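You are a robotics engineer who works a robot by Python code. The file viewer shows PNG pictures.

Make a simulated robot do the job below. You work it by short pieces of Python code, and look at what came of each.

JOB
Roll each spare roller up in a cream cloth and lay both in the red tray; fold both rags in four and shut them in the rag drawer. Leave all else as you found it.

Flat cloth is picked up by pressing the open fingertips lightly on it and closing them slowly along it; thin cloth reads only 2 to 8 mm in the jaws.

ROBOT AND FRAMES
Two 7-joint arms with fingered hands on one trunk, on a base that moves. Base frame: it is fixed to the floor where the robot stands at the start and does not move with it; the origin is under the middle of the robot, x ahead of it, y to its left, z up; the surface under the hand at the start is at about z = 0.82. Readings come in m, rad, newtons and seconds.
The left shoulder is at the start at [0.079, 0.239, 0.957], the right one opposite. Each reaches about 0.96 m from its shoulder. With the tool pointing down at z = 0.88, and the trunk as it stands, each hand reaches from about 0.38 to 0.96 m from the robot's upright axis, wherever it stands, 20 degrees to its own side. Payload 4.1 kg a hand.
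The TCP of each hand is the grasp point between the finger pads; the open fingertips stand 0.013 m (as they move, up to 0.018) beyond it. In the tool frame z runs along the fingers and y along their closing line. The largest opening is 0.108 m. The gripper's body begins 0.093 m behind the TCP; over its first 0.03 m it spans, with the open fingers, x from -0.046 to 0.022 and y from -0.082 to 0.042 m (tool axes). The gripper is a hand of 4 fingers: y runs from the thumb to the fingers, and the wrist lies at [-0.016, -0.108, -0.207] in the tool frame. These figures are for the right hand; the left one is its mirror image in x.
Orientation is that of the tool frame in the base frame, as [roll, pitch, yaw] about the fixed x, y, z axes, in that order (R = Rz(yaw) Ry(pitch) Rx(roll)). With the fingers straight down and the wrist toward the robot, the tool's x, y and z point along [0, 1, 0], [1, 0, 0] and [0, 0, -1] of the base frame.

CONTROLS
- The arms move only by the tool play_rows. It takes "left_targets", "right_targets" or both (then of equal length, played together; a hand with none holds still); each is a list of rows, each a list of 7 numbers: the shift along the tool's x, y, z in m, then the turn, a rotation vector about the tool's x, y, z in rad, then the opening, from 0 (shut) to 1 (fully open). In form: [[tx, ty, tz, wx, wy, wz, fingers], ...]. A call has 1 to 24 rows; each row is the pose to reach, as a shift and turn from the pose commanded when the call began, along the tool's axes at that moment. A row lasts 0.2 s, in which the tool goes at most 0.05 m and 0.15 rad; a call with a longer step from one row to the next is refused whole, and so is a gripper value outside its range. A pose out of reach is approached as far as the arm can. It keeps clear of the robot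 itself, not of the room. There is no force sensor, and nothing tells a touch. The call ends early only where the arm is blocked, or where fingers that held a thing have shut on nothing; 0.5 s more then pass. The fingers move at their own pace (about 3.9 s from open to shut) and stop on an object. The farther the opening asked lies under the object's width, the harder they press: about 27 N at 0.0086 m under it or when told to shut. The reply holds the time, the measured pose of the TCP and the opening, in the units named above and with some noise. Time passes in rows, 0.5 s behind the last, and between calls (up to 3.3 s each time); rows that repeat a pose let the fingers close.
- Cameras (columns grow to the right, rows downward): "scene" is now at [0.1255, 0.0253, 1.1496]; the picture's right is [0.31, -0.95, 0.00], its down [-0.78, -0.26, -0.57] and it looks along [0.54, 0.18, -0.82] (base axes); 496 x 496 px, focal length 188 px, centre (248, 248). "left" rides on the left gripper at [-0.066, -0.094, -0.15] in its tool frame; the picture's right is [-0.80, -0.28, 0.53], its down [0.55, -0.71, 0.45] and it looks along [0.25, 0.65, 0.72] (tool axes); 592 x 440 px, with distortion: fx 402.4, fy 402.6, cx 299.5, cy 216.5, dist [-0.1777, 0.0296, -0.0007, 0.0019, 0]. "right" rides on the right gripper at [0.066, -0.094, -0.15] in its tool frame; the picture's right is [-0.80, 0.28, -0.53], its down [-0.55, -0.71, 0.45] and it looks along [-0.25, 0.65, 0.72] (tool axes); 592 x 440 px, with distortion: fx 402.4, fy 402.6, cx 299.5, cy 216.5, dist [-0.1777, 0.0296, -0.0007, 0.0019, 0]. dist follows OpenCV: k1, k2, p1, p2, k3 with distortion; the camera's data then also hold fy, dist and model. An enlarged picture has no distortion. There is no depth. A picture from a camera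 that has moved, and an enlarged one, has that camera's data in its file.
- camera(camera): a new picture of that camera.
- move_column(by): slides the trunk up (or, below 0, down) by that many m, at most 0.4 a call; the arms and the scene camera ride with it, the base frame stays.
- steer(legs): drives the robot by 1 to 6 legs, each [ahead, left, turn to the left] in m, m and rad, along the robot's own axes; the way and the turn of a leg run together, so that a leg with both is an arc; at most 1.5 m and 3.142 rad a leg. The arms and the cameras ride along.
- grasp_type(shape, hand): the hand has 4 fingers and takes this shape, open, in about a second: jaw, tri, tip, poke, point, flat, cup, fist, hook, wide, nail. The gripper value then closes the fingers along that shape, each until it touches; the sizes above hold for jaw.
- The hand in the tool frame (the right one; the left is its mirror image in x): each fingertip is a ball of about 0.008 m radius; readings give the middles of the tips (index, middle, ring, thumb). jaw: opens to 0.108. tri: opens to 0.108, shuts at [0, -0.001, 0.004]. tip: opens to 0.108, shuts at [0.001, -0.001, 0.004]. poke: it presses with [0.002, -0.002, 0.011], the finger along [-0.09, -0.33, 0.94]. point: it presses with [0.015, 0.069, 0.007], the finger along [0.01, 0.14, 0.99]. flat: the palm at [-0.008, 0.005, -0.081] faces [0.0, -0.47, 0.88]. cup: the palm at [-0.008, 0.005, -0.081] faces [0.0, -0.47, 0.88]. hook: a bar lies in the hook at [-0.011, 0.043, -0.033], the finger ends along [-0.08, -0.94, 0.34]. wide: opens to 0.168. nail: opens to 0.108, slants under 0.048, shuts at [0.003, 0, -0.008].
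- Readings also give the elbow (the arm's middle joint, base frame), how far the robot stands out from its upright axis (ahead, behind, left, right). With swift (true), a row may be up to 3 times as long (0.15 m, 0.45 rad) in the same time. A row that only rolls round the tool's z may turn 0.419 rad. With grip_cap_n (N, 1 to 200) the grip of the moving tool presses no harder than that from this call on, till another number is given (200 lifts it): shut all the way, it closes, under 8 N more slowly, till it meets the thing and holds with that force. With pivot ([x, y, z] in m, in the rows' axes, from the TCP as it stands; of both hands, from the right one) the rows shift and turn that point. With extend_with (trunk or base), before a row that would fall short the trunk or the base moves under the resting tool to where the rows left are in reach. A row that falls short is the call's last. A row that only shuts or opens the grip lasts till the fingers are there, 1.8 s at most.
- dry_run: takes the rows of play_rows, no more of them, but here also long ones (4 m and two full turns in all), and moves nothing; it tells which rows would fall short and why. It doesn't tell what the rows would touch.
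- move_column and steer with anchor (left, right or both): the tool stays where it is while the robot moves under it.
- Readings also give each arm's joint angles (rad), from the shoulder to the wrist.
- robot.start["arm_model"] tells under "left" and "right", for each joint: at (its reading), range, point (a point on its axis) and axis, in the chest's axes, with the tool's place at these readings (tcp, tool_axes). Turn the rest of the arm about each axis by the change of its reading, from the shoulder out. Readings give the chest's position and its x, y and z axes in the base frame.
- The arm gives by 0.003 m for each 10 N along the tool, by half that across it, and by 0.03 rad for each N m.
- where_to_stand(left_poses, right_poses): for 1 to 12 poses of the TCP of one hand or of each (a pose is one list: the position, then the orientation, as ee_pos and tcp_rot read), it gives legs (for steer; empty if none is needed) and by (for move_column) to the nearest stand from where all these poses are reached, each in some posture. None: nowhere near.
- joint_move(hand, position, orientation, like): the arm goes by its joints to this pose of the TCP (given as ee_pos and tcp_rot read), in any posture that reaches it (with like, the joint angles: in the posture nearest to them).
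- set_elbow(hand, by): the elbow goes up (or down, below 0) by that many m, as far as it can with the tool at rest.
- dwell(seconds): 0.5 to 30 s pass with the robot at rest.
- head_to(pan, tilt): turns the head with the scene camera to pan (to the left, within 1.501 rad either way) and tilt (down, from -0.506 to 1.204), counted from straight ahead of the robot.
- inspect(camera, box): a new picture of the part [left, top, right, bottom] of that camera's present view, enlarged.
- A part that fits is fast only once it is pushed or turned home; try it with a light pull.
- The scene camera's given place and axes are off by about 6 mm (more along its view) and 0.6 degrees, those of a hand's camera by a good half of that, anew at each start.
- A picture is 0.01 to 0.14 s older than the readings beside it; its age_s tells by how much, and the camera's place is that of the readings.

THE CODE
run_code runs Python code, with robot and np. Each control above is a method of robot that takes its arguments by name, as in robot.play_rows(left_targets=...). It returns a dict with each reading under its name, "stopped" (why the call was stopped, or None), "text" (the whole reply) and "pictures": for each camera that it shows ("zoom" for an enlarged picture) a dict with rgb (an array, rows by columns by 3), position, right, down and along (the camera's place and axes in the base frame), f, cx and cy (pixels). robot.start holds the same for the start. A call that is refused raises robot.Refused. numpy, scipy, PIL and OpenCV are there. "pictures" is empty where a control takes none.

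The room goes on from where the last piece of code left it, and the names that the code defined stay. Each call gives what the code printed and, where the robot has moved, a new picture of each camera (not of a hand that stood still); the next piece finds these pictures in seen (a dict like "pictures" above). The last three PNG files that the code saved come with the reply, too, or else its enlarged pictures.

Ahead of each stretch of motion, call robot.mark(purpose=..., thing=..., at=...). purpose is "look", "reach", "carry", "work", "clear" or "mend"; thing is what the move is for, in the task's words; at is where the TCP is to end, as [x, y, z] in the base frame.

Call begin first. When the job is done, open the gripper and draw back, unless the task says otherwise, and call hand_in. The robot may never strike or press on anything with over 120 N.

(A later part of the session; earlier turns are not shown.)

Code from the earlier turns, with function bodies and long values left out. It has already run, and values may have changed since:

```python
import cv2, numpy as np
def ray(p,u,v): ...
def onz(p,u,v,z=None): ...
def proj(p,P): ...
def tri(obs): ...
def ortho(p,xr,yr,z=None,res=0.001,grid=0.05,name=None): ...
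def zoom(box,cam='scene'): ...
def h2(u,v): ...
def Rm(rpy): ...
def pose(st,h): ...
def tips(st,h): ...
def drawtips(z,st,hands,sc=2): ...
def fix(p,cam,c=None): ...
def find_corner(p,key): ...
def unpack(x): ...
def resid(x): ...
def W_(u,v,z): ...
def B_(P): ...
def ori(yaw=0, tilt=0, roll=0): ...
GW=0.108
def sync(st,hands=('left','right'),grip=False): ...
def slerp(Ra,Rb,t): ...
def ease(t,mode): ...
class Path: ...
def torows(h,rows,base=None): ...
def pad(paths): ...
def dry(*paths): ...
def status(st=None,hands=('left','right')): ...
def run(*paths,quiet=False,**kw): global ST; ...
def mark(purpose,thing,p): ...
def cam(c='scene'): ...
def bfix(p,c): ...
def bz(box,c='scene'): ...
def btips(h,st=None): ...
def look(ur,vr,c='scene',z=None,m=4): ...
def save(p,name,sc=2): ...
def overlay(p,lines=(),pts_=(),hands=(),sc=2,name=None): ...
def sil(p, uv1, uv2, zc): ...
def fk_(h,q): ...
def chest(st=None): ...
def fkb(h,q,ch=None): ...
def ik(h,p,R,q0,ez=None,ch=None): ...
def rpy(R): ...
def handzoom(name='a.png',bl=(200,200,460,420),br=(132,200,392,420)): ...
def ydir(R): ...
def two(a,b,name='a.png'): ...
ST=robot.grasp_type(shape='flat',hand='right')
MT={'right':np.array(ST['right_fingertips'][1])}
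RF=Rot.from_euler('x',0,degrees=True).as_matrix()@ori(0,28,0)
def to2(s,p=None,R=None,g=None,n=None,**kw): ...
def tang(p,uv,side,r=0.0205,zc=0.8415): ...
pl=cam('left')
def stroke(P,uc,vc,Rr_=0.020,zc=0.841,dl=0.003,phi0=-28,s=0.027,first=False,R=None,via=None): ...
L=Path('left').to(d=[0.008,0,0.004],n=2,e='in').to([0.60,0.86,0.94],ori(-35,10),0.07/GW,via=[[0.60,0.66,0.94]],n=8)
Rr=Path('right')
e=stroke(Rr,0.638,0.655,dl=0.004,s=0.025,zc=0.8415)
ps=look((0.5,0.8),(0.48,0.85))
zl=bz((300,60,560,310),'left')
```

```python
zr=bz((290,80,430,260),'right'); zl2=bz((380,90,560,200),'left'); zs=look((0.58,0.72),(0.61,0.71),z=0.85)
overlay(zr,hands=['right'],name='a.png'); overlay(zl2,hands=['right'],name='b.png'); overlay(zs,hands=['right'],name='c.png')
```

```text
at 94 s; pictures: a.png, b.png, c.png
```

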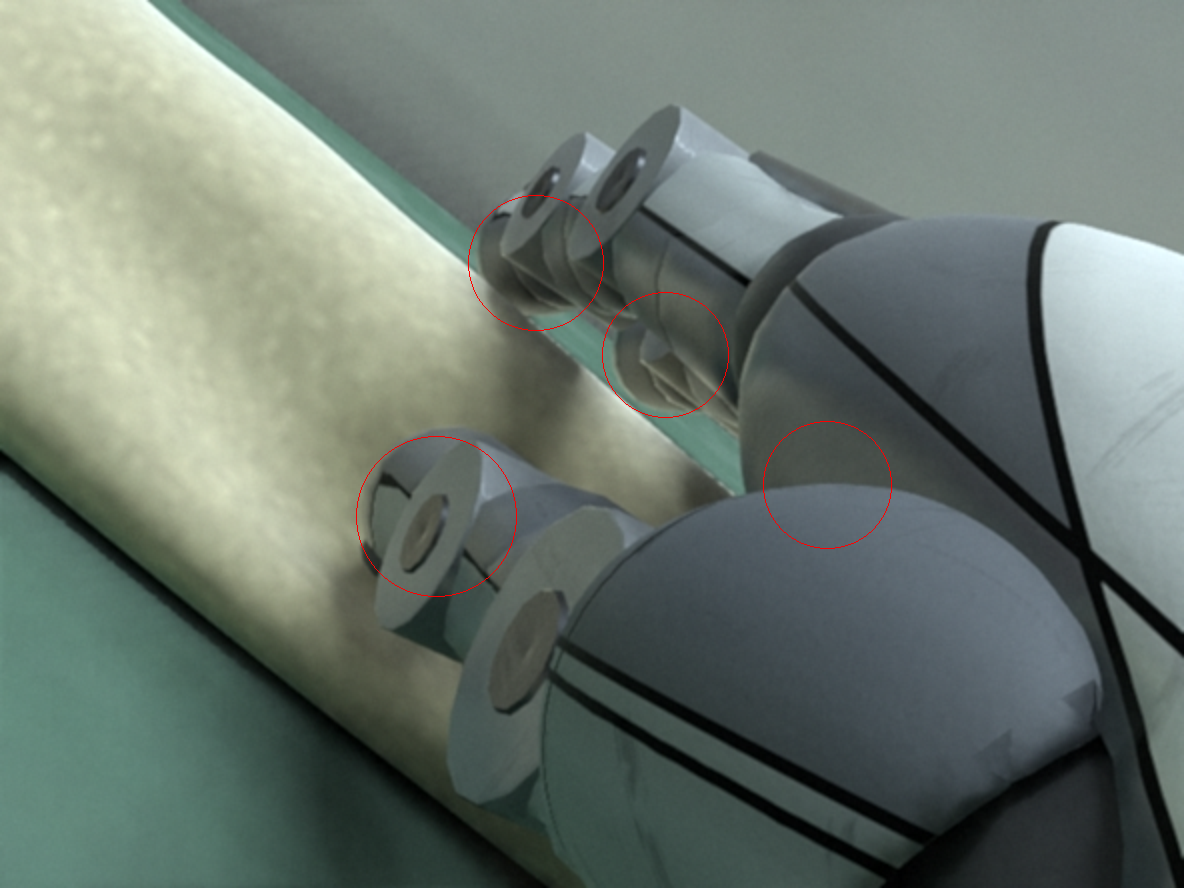

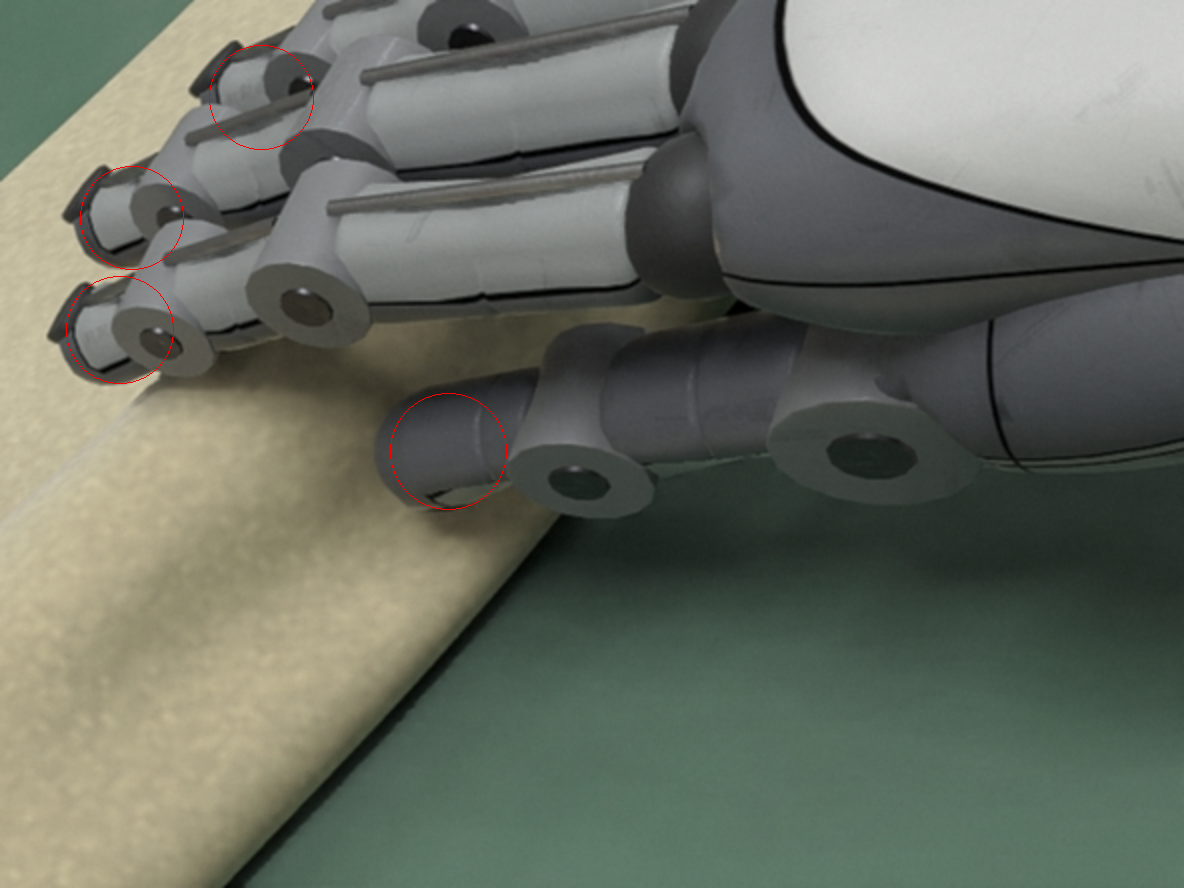

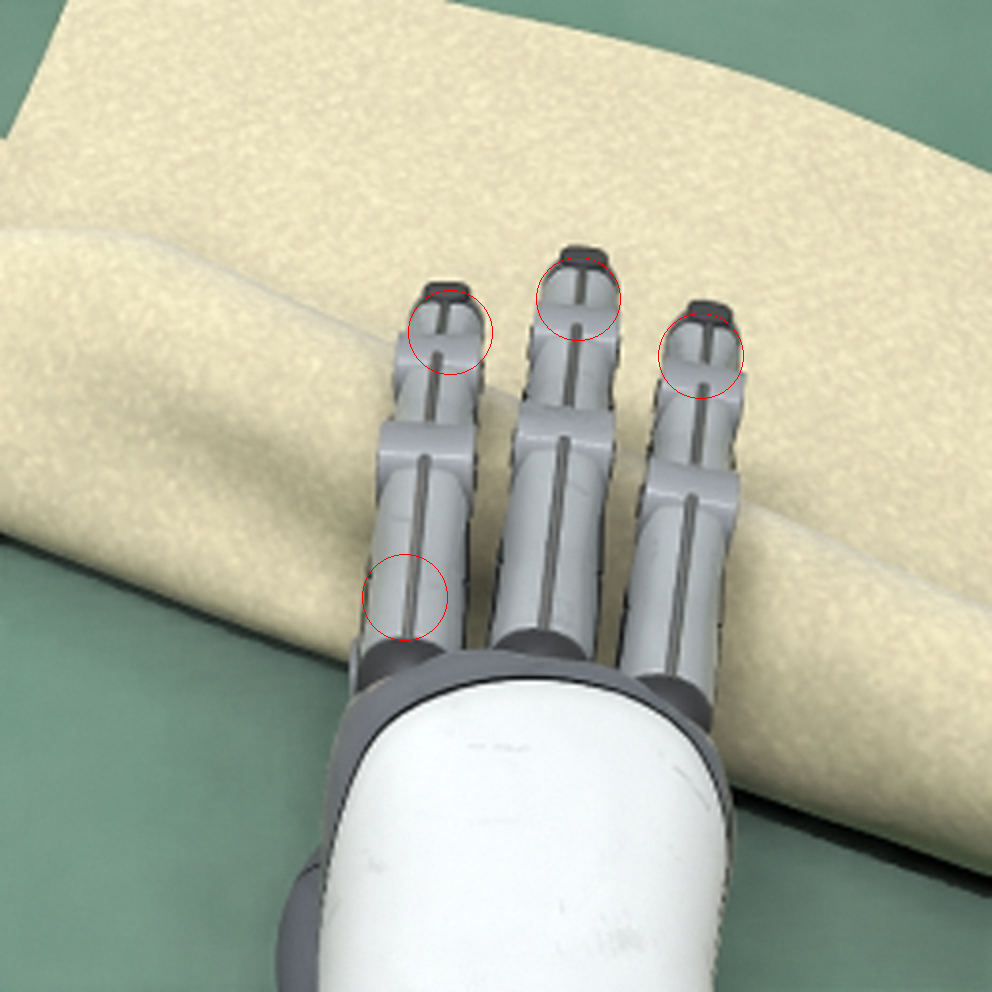

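```python
for nm,a,b in [('DIP',(541,194),(161,343)),('PIP',(622,180),(307,307)),('thIP',(424,533),(579,484)),('thMCP',(526,651),(872,457))]:
    X,e=tri([(zr,*h2(*a)),(zl2,*h2(*b))]); print(nm,X,np.round(e,4))
print(btips('right'))
pr=cam('right'); pl=cam('left')
# roll crest: tangent planes from right camera and scene
for uv in [(200,35),(400,195),(620,400)]:
    o,d=ray(zr,*h2(*uv)); print([ (o+d*(u-o[0])/d[0]).round(4) for u in (0.66,0.68,0.70)])
```

```text
DIP [0.6721 0.6865 0.872 ] [0.0005 0.0005]
PIP [0.645  0.6869 0.8793] [0.0005 0.0005]
thIP [0.6186 0.687  0.8469] [0.0004 0.0004]
thMCP [0.5818 0.6862 0.8535] [0.0004 0.0004]
[[0.6883 0.6779 0.8648]
 [0.7001 0.6546 0.8646]
 [0.6895 0.6306 0.8653]
 [0.6416 0.6804 0.8437]]
[array([0.66  , 0.7256, 0.8646]), array([0.68  , 0.7251, 0.8625]), array([0.7   , 0.7246, 0.8604])]
[array([0.66  , 0.7001, 0.8643]), array([0.68  , 0.697 , 0.8621]), array([0.7  , 0.694, 0.86 ])]
[array([0.66  , 0.6679, 0.8615]), array([0.68  , 0.6616, 0.8591]), array([0.7   , 0.6553, 0.8567])]
at 94 s; pictures: none, as the robot has not moved
```

```python
Rl=ori(-15,8)
mark('mend','first roll',[0.636,0.665,0.847])
Rr=Path('right').to(d=[-0.015,0,0.035],n=2,e='in').to([0.50,0.47,0.86],RF,via=[[0.55,0.62,0.88]],n=6)
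L=Path('left').hold(2).to([0.655,0.657,0.885],Rl,0.08/GW,via=[[0.65,0.70,0.96]],n=8).to([0.655,0.657,0.8475],n=3,e='out')
run(L,Rr); print(btips('left'))
pl=cam('left'); save(pl,'a.png')
ps=look((0.5,0.8),(0.48,0.85)); ortho(ps,(0.55,0.82),(0.47,0.87),z=0.842,res=0.0005,grid=0.02,name='b.png')
```

```text
NOTE: ["left joints allow a turn about the tool's z of: [4.363, -1.047]", "right joints allow a turn about the tool's z of: [1.92, -2.269]"]
t 97.7 chest z 1.2957
left at [0.6548 0.6562 0.849 ] err mm [-0.2 -0.8  1.5] rot [ 0.001  0.003 -0.002] w 0.0796 q [0.435, 0.302, -0.923, 1.794, -0.054, -1.243, 0.881] elbow [0.32 0.96 0.97]
right at [0.5004 0.4701 0.8595] err mm [ 0.4  0.1 -0.5] rot [ 0.002 -0.002  0.002] w 0.1037 q [0.271, 0.897, -1.426, 2.171, -0.791, -1.356, 1.759] elbow [0.23 0.13 1.05]
[[0.6983 0.6349 0.8506]
 [0.7045 0.6535 0.8519]
 [0.7074 0.6699 0.8554]
 [0.6115 0.6729 0.8392]]
at 98 s; pictures: scene, right, left, a.png, b.png
```

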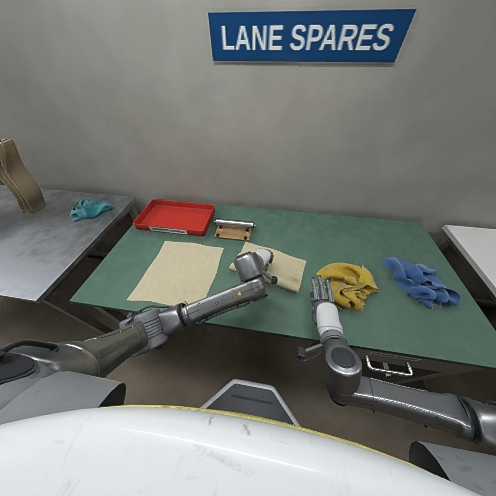

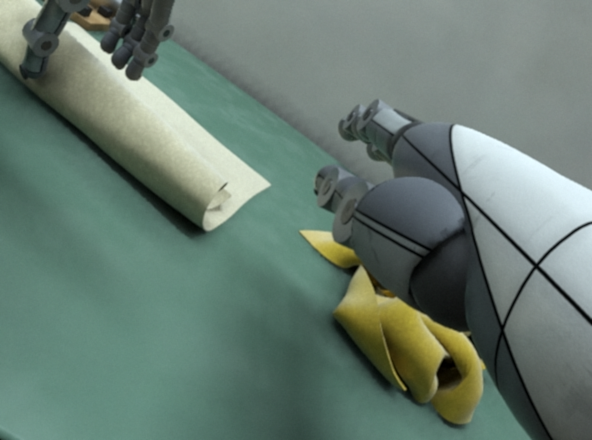

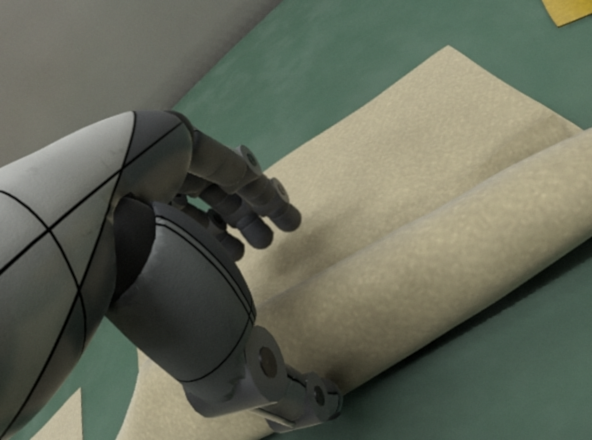

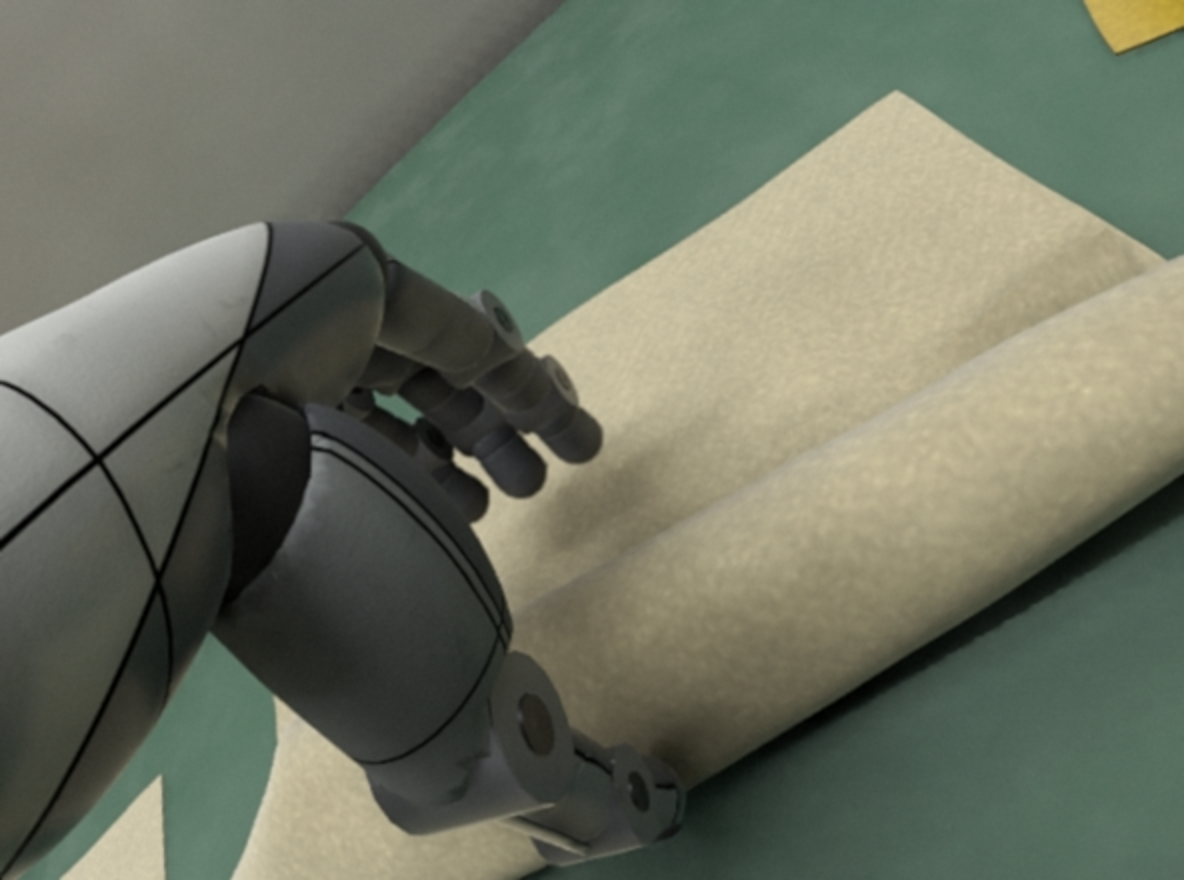

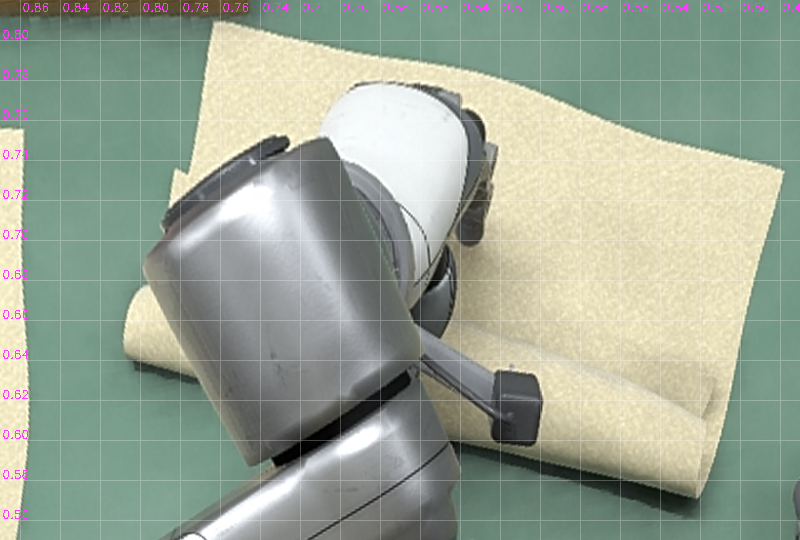

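```python
L=Path('left').to([0.633,0.663,0.8465],ori(-15,4),0.044/GW,n=7,e='lin').hold(2,g=0.030/GW)
run(L,grip_cap_n=20); print(btips('left'))
L=Path('left').to(d=[-0.004,0,0.004],n=2,e='in').to([0.592,0.657,0.8505],ori(0.5,0),n=8).to(d=[0,0,-0.004],n=2,e='out')
run(L); print(btips('left'))
ps=look((0.5,0.8),(0.48,0.85)); ortho(ps,(0.53,0.82),(0.47,0.87),z=0.842,res=0.0005,grid=0.02,name='b.png')
```

```text
NOTE: ["left joints allow a turn about the tool's z of: [4.363, -1.047]"]
t 100.6 chest z 1.2957
left at [0.6328 0.6624 0.8489] err mm [-0.2 -0.6  2.4] rot [ 0.    -0.006 -0.003] w 0.034 q [0.421, 0.311, -0.922, 1.852, -0.01, -1.326, 0.862] elbow [0.31 0.97 0.96]
[[0.655  0.6475 0.8464]
 [0.6612 0.6654 0.8466]
 [0.6652 0.6818 0.8512]
 [0.6082 0.671  0.8447]]
NOTE: ["left joints allow a turn about the tool's z of: [4.712, -0.873]"]
t 103.5 chest z 1.2958
left at [0.5926 0.6563 0.8517] err mm [ 0.6 -0.7  5.2] rot [ 0.    -0.006 -0.002] w 0.0326 q [0.4, 0.234, -0.974, 1.887, -0.124, -1.592, 1.105] elbow [0.3  0.94 0.95]
[[0.6167 0.647  0.8464]
 [0.6189 0.6675 0.8466]
 [0.6166 0.6842 0.8518]
 [0.5664 0.6581 0.8494]]
at 104 s; pictures: scene, left, b.png
```

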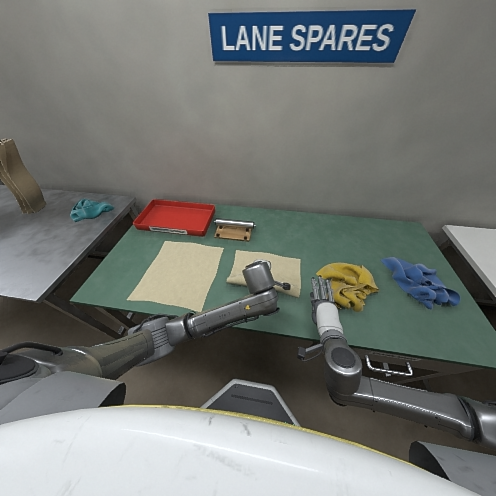

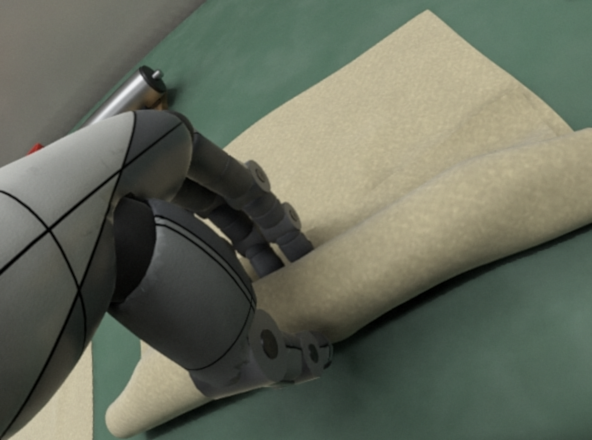

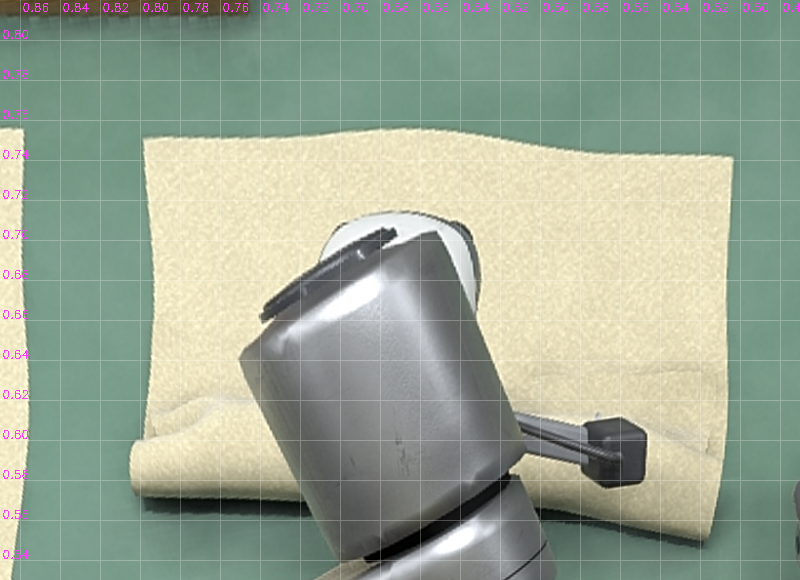

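```python
mark('reach','first roll',[0.50,0.60,0.82])
RFy=ori(15,24); RLj=ori(-8,12)
MT['left']=np.array([0.010,0.0617,0.0039])
print([(RFy@np.array(t)).round(4) for t in ST['right_fingertips']])
print([(RLj@np.array(t)).round(4) for t in robot.start['left_fingertips']])
vc=0.657
L=Path('left').to(d=[0,0,0.0045],n=1).to(g=0.046/GW,n=4).to(np.array([0.61,vc+0.06,0.895])-RLj@MT['left'],RLj,1.0,via=[[0.592,0.66,0.90]],n=10)
Rr=Path('right').hold(7).to(np.array([0.578,vc-0.04,0.882])-RFy@MT['right'],RFy,n=8,via=[[0.49,0.58,0.87]])
dry(L,Rr); run(L,Rr); print(btips('left'),btips('right'))
ps=look((0.5,0.8),(0.48,0.85)); ortho(ps,(0.53,0.82),(0.47,0.87),z=0.842,res=0.0005,grid=0.02,name='b.png')
```

```text
[array([0.078 , 0.0336, 0.0664]), array([0.0954, 0.0141, 0.0654]), array([ 0.0913, -0.0118,  0.0669]), array([0.0309, 0.0237, 0.0488])]
[array([ 0.0585, -0.0172,  0.0092]), array([0.062 , 0.0014, 0.009 ]), array([0.0639, 0.0199, 0.0119]), array([-0.0584,  0.0146, -0.0146])]
15 rows; every row is in reach
left fingertips at the last pose, as now bent (base frame): [[0.612, 0.667, 0.888], [0.617, 0.685, 0.887], [0.619, 0.703, 0.892], [0.566, 0.687, 0.879]]
right fingertips at the last pose, as now bent (base frame): [[0.598, 0.601, 0.884], [0.614, 0.58, 0.882], [0.609, 0.554, 0.884], [0.55, 0.592, 0.866]]
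NOTE: ["left joints allow a turn about the tool's z of: [5.76, -1.222]", "right joints allow a turn about the tool's z of: [1.222, -3.491]"]
t 108.8 chest z 1.2949
left at [0.5476 0.7148 0.8865] err mm [-0.4 -0.8  0.5] rot [-0.    -0.     0.002] w 0.1051 q [0.255, 0.464, -1.037, 2.185, -0.29, -1.447, 1.059] elbow [0.25 1.03 0.96]
right at [0.4817 0.6026 0.8168] err mm [-0.4  0.5 -0.1] rot [-0.003 -0.001  0.   ] w 0.1037 q [0.36, 0.649, -1.538, 2.032, -0.728, -1.265, 1.614] elbow [0.27 0.21 1.  ]
[[0.6024 0.698  0.8935]
 [0.6087 0.7155 0.8958]
 [0.6117 0.7346 0.9004]
 [0.4893 0.7321 0.8715]] [[0.5596 0.6364 0.8832]
 [0.577  0.6169 0.8822]
 [0.5729 0.591  0.8838]
 [0.5125 0.6264 0.8655]]
at 109 s; pictures: scene, right, left, b.png
```

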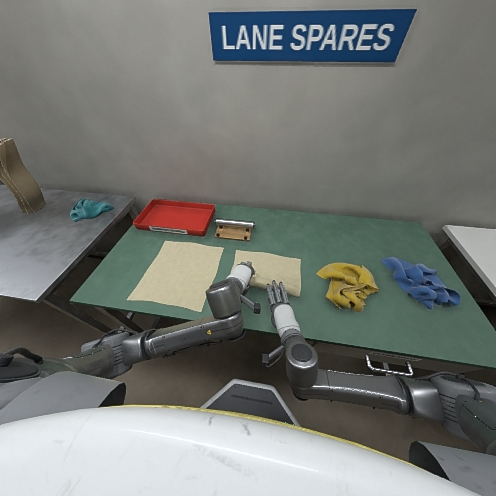

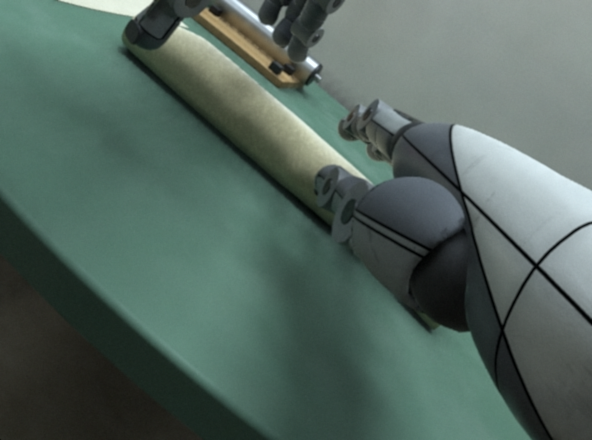

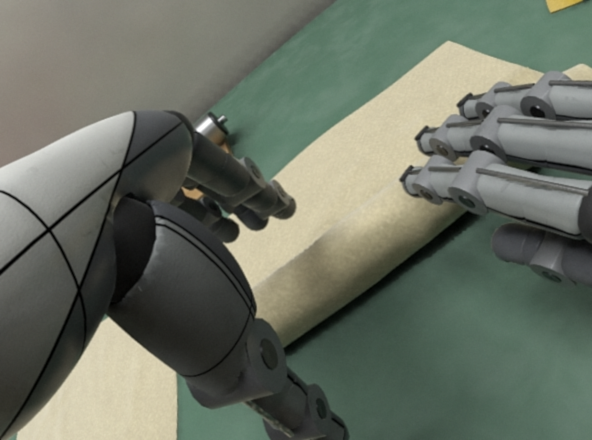

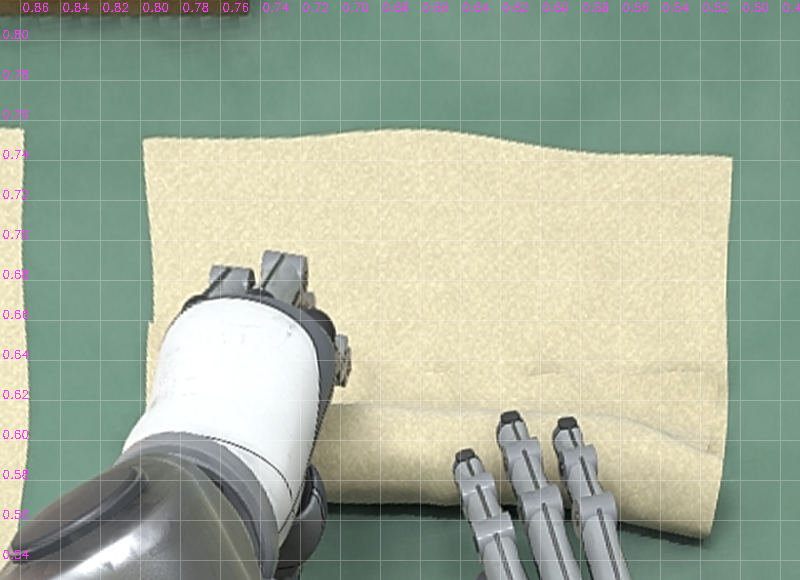

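```python
def cyc(h,R,uc,v,zc,phi,rad,s=0):
    a=np.radians(phi); return np.array([uc+rad*np.sin(a)+s*np.cos(a),v,zc+rad*np.cos(a)-s*np.sin(a)])-R@MT[h]
def roll_rows(P,R,uc,v,zc=0.841,rho=0.0265,dl=0.005,phi0=-20,phi1=18,s=0.028,nt=3,ns=4,touch=True):
    if touch: P.to(cyc(P.h,R,uc,v,zc,phi0,rho-dl),R,n=3,e='out')
    c=uc
    for ph in np.linspace(phi0,phi1,nt+1)[1:]:
        c=uc+rho*np.radians(ph-phi0); P.add(cyc(P.h,R,c,v,zc,ph,rho-dl),R)
    if s:
        for k in np.linspace(0,1,ns+1)[1:]: P.add(cyc(P.h,R,c+s*k,v,zc,phi1,rho-dl,s*k),R)
    return c+s
Rr=Path('right').to(cyc('right',RFy,0.591,vc-0.04,0.841,-20,0.0215),n=3,e='out')
mark('work','first roll',Rr.cur[0]+[0.085,0,-0.008])
run(Rr); print(btips('right'),ST['right_fingertips'])
Rr=Path('right'); e=roll_rows(Rr,RFy,0.591,vc-0.04,touch=False); print(e)
run(Rr); print(btips('right'),ST['right_fingertips'])
ps=look((0.5,0.8),(0.48,0.85)); ortho(ps,(0.53,0.82),(0.47,0.87),z=0.842,res=0.0005,grid=0.02,name='b.png'); save(cam('left'),'a.png')
```

```text
NOTE: ["right joints allow a turn about the tool's z of: [1.222, -3.491]"]
t 110.6 chest z 1.2953
right at [0.4873 0.6021 0.7966] err mm [-0.4  0.1  0.5] rot [-0.003 -0.007 -0.001] w 0.1037 q [0.363, 0.642, -1.546, 1.958, -0.75, -1.223, 1.669] elbow [0.27 0.21 1.  ]
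[[0.5649 0.6359 0.8634]
 [0.5832 0.6156 0.8644]
 [0.5781 0.5905 0.8642]
 [0.5179 0.626  0.8455]] [[0.0123, 0.1038, -0.0265], [-0.0121, 0.1155, -0.0221], [-0.035, 0.105, -0.0265], [0.0149, 0.0527, -0.0299]]
0.6365754655675829
NOTE: ["right joints allow a turn about the tool's z of: [1.396, -3.491]"]
t 112.6 chest z 1.2952
right at [0.5745 0.6016 0.7911] err mm [ 0.6 -0.4  3.4] rot [ 0.003 -0.02  -0.003] w 0.0 q [0.476, 0.625, -1.473, 1.805, -0.641, -1.08, 1.705] elbow [0.31 0.22 1.01]
[[0.6529 0.6349 0.8636]
 [0.6684 0.6149 0.8551]
 [0.6668 0.589  0.8605]
 [0.6045 0.6251 0.8405]] [[0.0119, 0.1071, -0.0299], [-0.0114, 0.1124, -0.0179], [-0.036, 0.1073, -0.0263], [0.0149, 0.0527, -0.0299]]
at 113 s; pictures: scene, right, b.png, a.png
```

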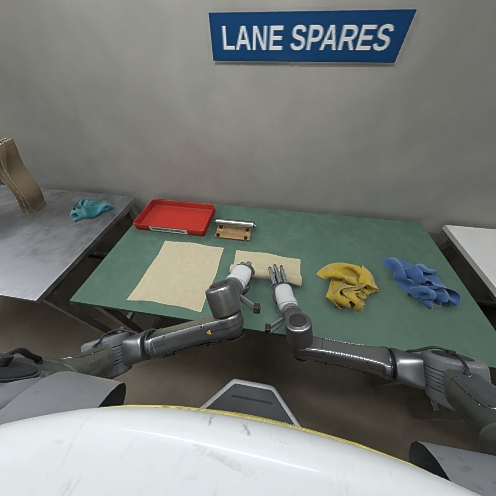

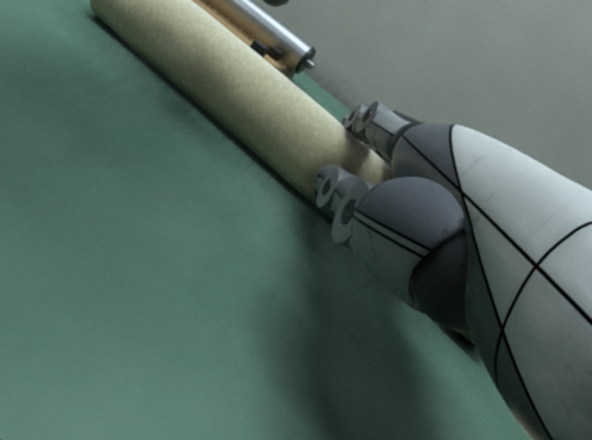

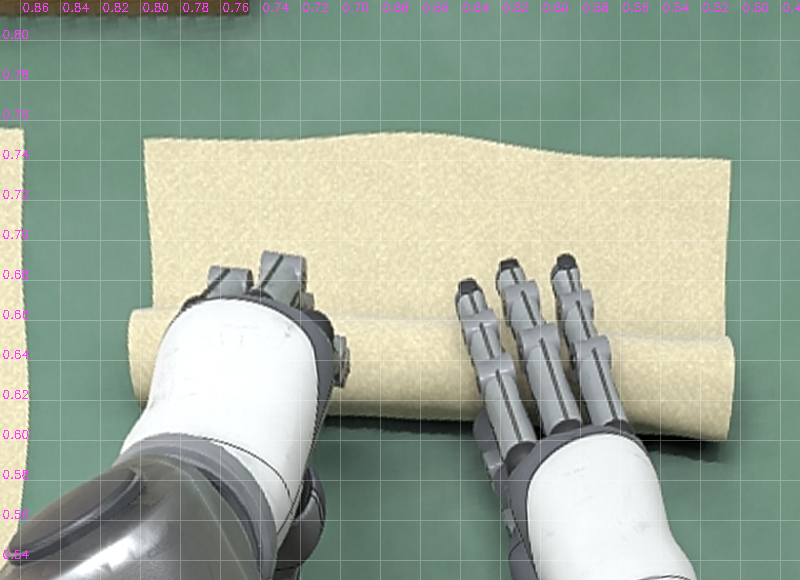

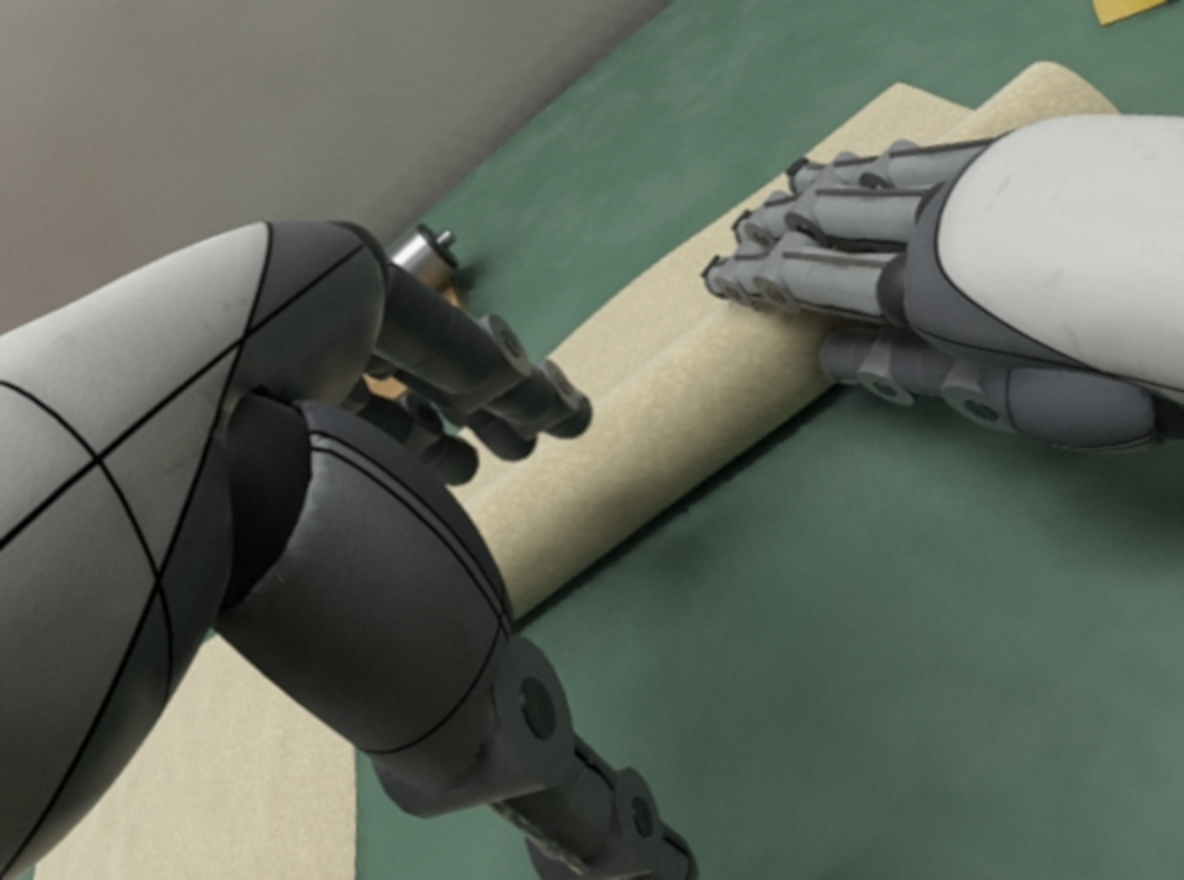

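```python
def handover(ucL,ucR,zc=0.8425,rho=0.0265,vL=vc+0.055,vR=vc-0.04,s=0.026,dlR=0.004,phiL=(-15,30),last=False):
    L=Path('left'); Rr=Path('right')
    L.to(cyc('left',RLj,ucL,vL,zc,phiL[0],rho-0.003),RLj,via=[cyc('left',RLj,ucL,vL,zc,phiL[0],rho+0.015)],n=3,e='out')
    Rr.hold(len(L.rows)); Rr.to(d=[-0.003,0,0.014],n=1); L.hold(1)
    adv=roll_rows(L,RLj,ucL,vL,zc,rho,0.003,phiL[0],phiL[1],0,nt=3,touch=False)-ucL
    Rr.to(cyc('right',RFy,ucR+adv,vR,zc,-20,rho+0.008),n=3,e='lin')
    Rr.to(cyc('right',RFy,ucR+adv,vR,zc,-20,rho-dlR),n=2,e='out'); L.hold(2)
    L.to(d=[0.002,0,0.02],n=1); Rr.hold(1)
    e=roll_rows(Rr,RFy,ucR+adv,vR,zc,rho,dlR,-20,18,s,touch=False)
    if not last: L.to(cyc('left',RLj,e+(ucL-ucR),vL,zc,phiL[0],rho+0.02),n=6)
    return L,Rr,e
L,Rr,e=handover(0.638,0.633); print(e)
mark('work','first roll',Rr.cur[0])
run(L,Rr); print(btips('right'),ST['right_fingertips'])
ps=look((0.5,0.8),(0.48,0.85)); ortho(ps,(0.55,0.84),(0.47,0.87),z=0.843,res=0.0005,grid=0.02,name='b.png'); save(cam('left'),'a.png')
```

```text
0.6973885168976154
NOTE: ["left joints allow a turn about the tool's z of: [5.585, -1.222]", "right joints allow a turn about the tool's z of: [1.222, -3.491]"]
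t 117.4 chest z 1.2961
left at [0.6277 0.7097 0.8795] err mm [-0.7 -0.9  1.1] rot [-0.    -0.     0.002] w 0.1047 q [0.379, 0.436, -0.96, 1.988, -0.164, -1.335, 1.045] elbow [0.3  1.01 0.97]
right at [0.6333 0.6024 0.7927] err mm [0.2 0.4 1.9] rot [ 0.006 -0.012 -0.001] w 0.0 q [0.56, 0.604, -1.436, 1.693, -0.552, -0.981, 1.712] elbow [0.34 0.24 1.02]
[[0.7116 0.6377 0.8636]
 [0.7296 0.6159 0.8597]
 [0.7247 0.5905 0.8608]
 [0.6644 0.6253 0.8429]] [[0.014, 0.1067, -0.0289], [-0.0117, 0.1157, -0.0205], [-0.0349, 0.106, -0.0263], [0.0142, 0.0537, -0.0305]]
at 118 s; pictures: scene, right, left, b.png, a.png
```

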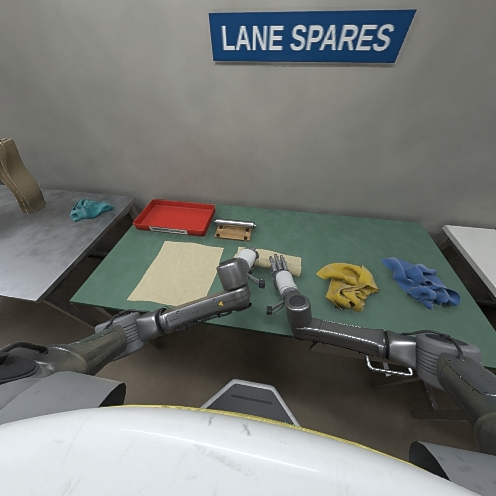

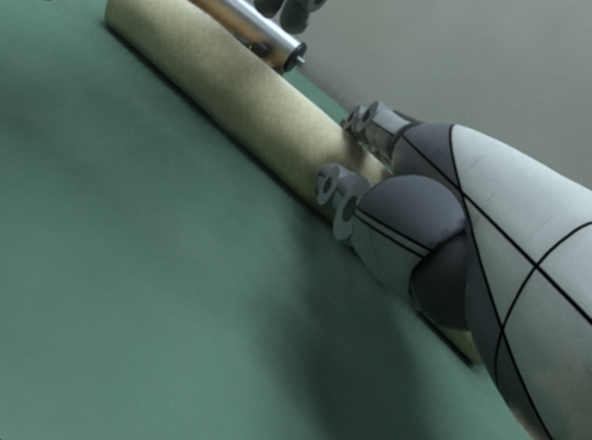

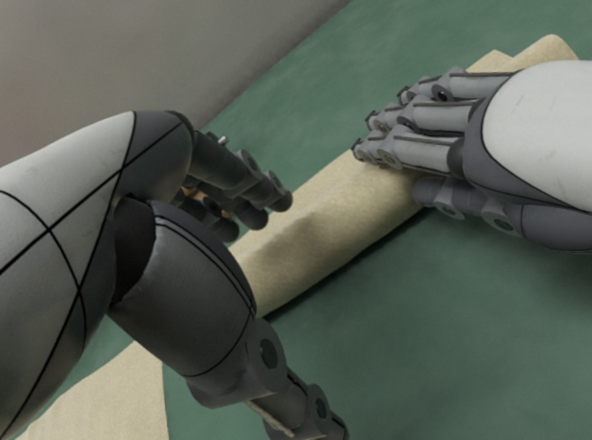

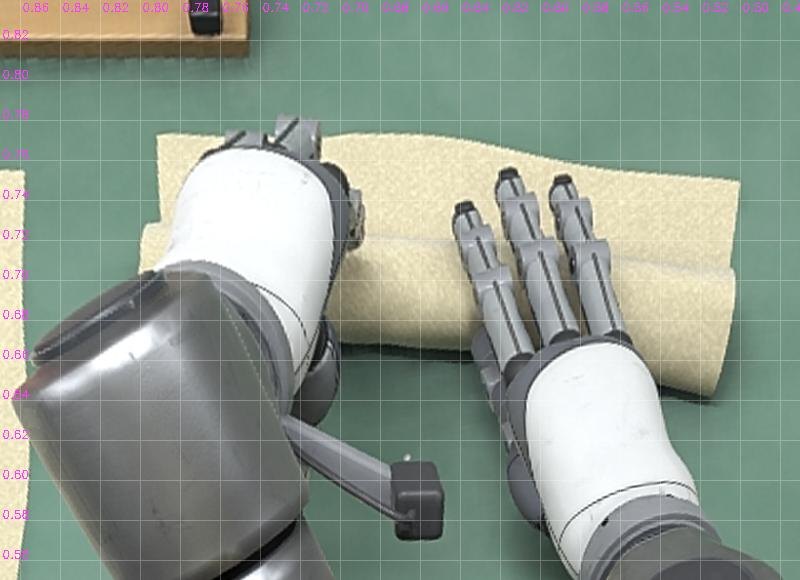

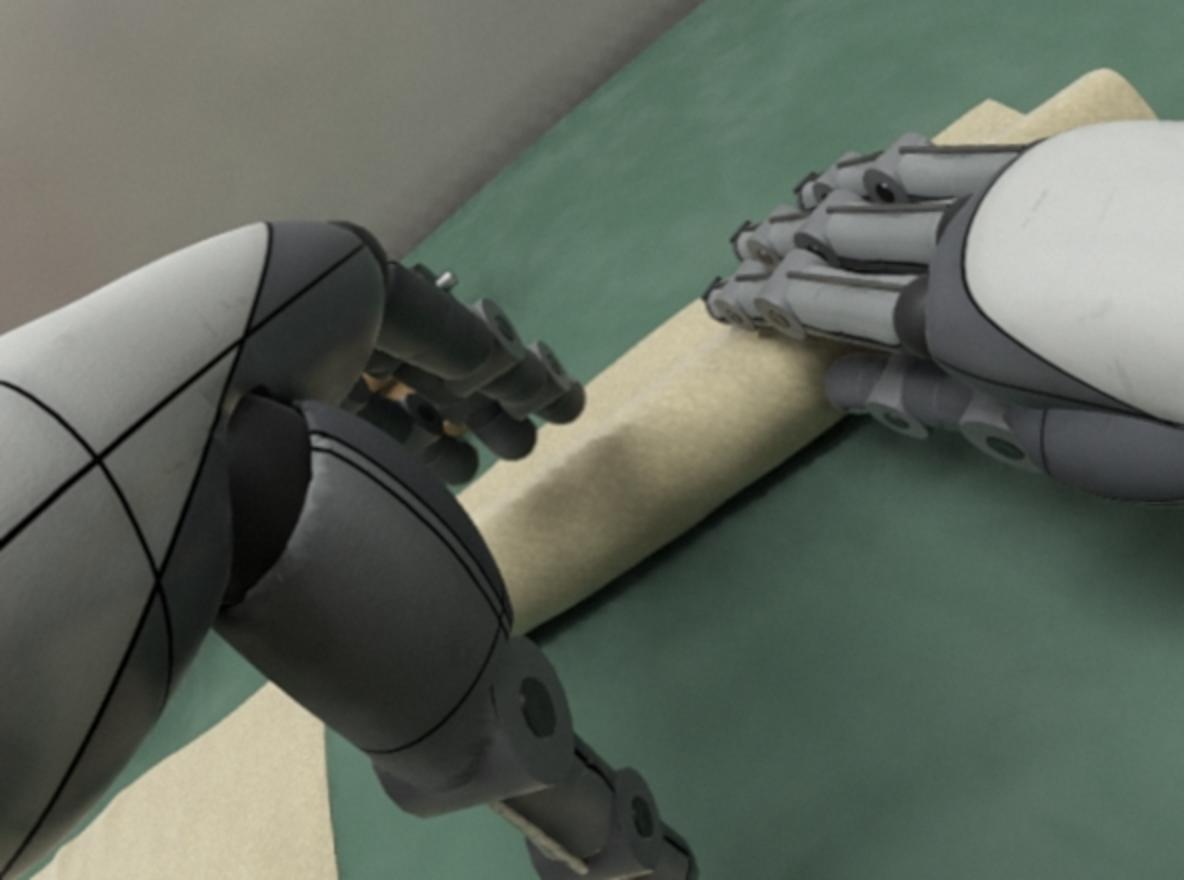

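```python
L,Rr,e=handover(0.700,0.693,zc=0.843,rho=0.0275); print(e)
mark('work','first roll',Rr.cur[0])
run(L,Rr); print(btips('right'),ST['right_fingertips'])
ps=look((0.6,0.85),(0.48,0.85)); ortho(ps,(0.62,0.9),(0.45,0.87),z=0.843,res=0.0005,grid=0.02,name='b.png'); save(cam('left'),'a.png'); save(ps,'c.png')
```

```text
0.7588371401767705
NOTE: ["left joints allow a turn about the tool's z of: [4.538, -1.571]", "right joints allow a turn about the tool's z of: [1.222, -3.316]"]
t 122.0 chest z 1.2951
left at [0.6906 0.71   0.881 ] err mm [-1.  -0.6  1.1] rot [-0.    -0.     0.002] w 0.1047 q [0.485, 0.417, -0.913, 1.834, -0.068, -1.255, 1.021] elbow [0.34 1.   0.99]
right at [0.6947 0.6021 0.7932] err mm [-0.2  0.   1. ] rot [ 0.001 -0.006  0.001] w 0.0 q [0.644, 0.572, -1.407, 1.552, -0.471, -0.869, 1.71] elbow [0.37 0.25 1.04]
[[0.7721 0.6365 0.8617]
 [0.7914 0.616  0.8595]
 [0.7866 0.5907 0.8608]
 [0.7261 0.6252 0.8431]] [[0.0131, 0.1045, -0.0279], [-0.0117, 0.1157, -0.0205], [-0.0349, 0.106, -0.0263], [0.0142, 0.0537, -0.0305]]
at 123 s; pictures: scene, right, left, b.png, a.png, c.png
```

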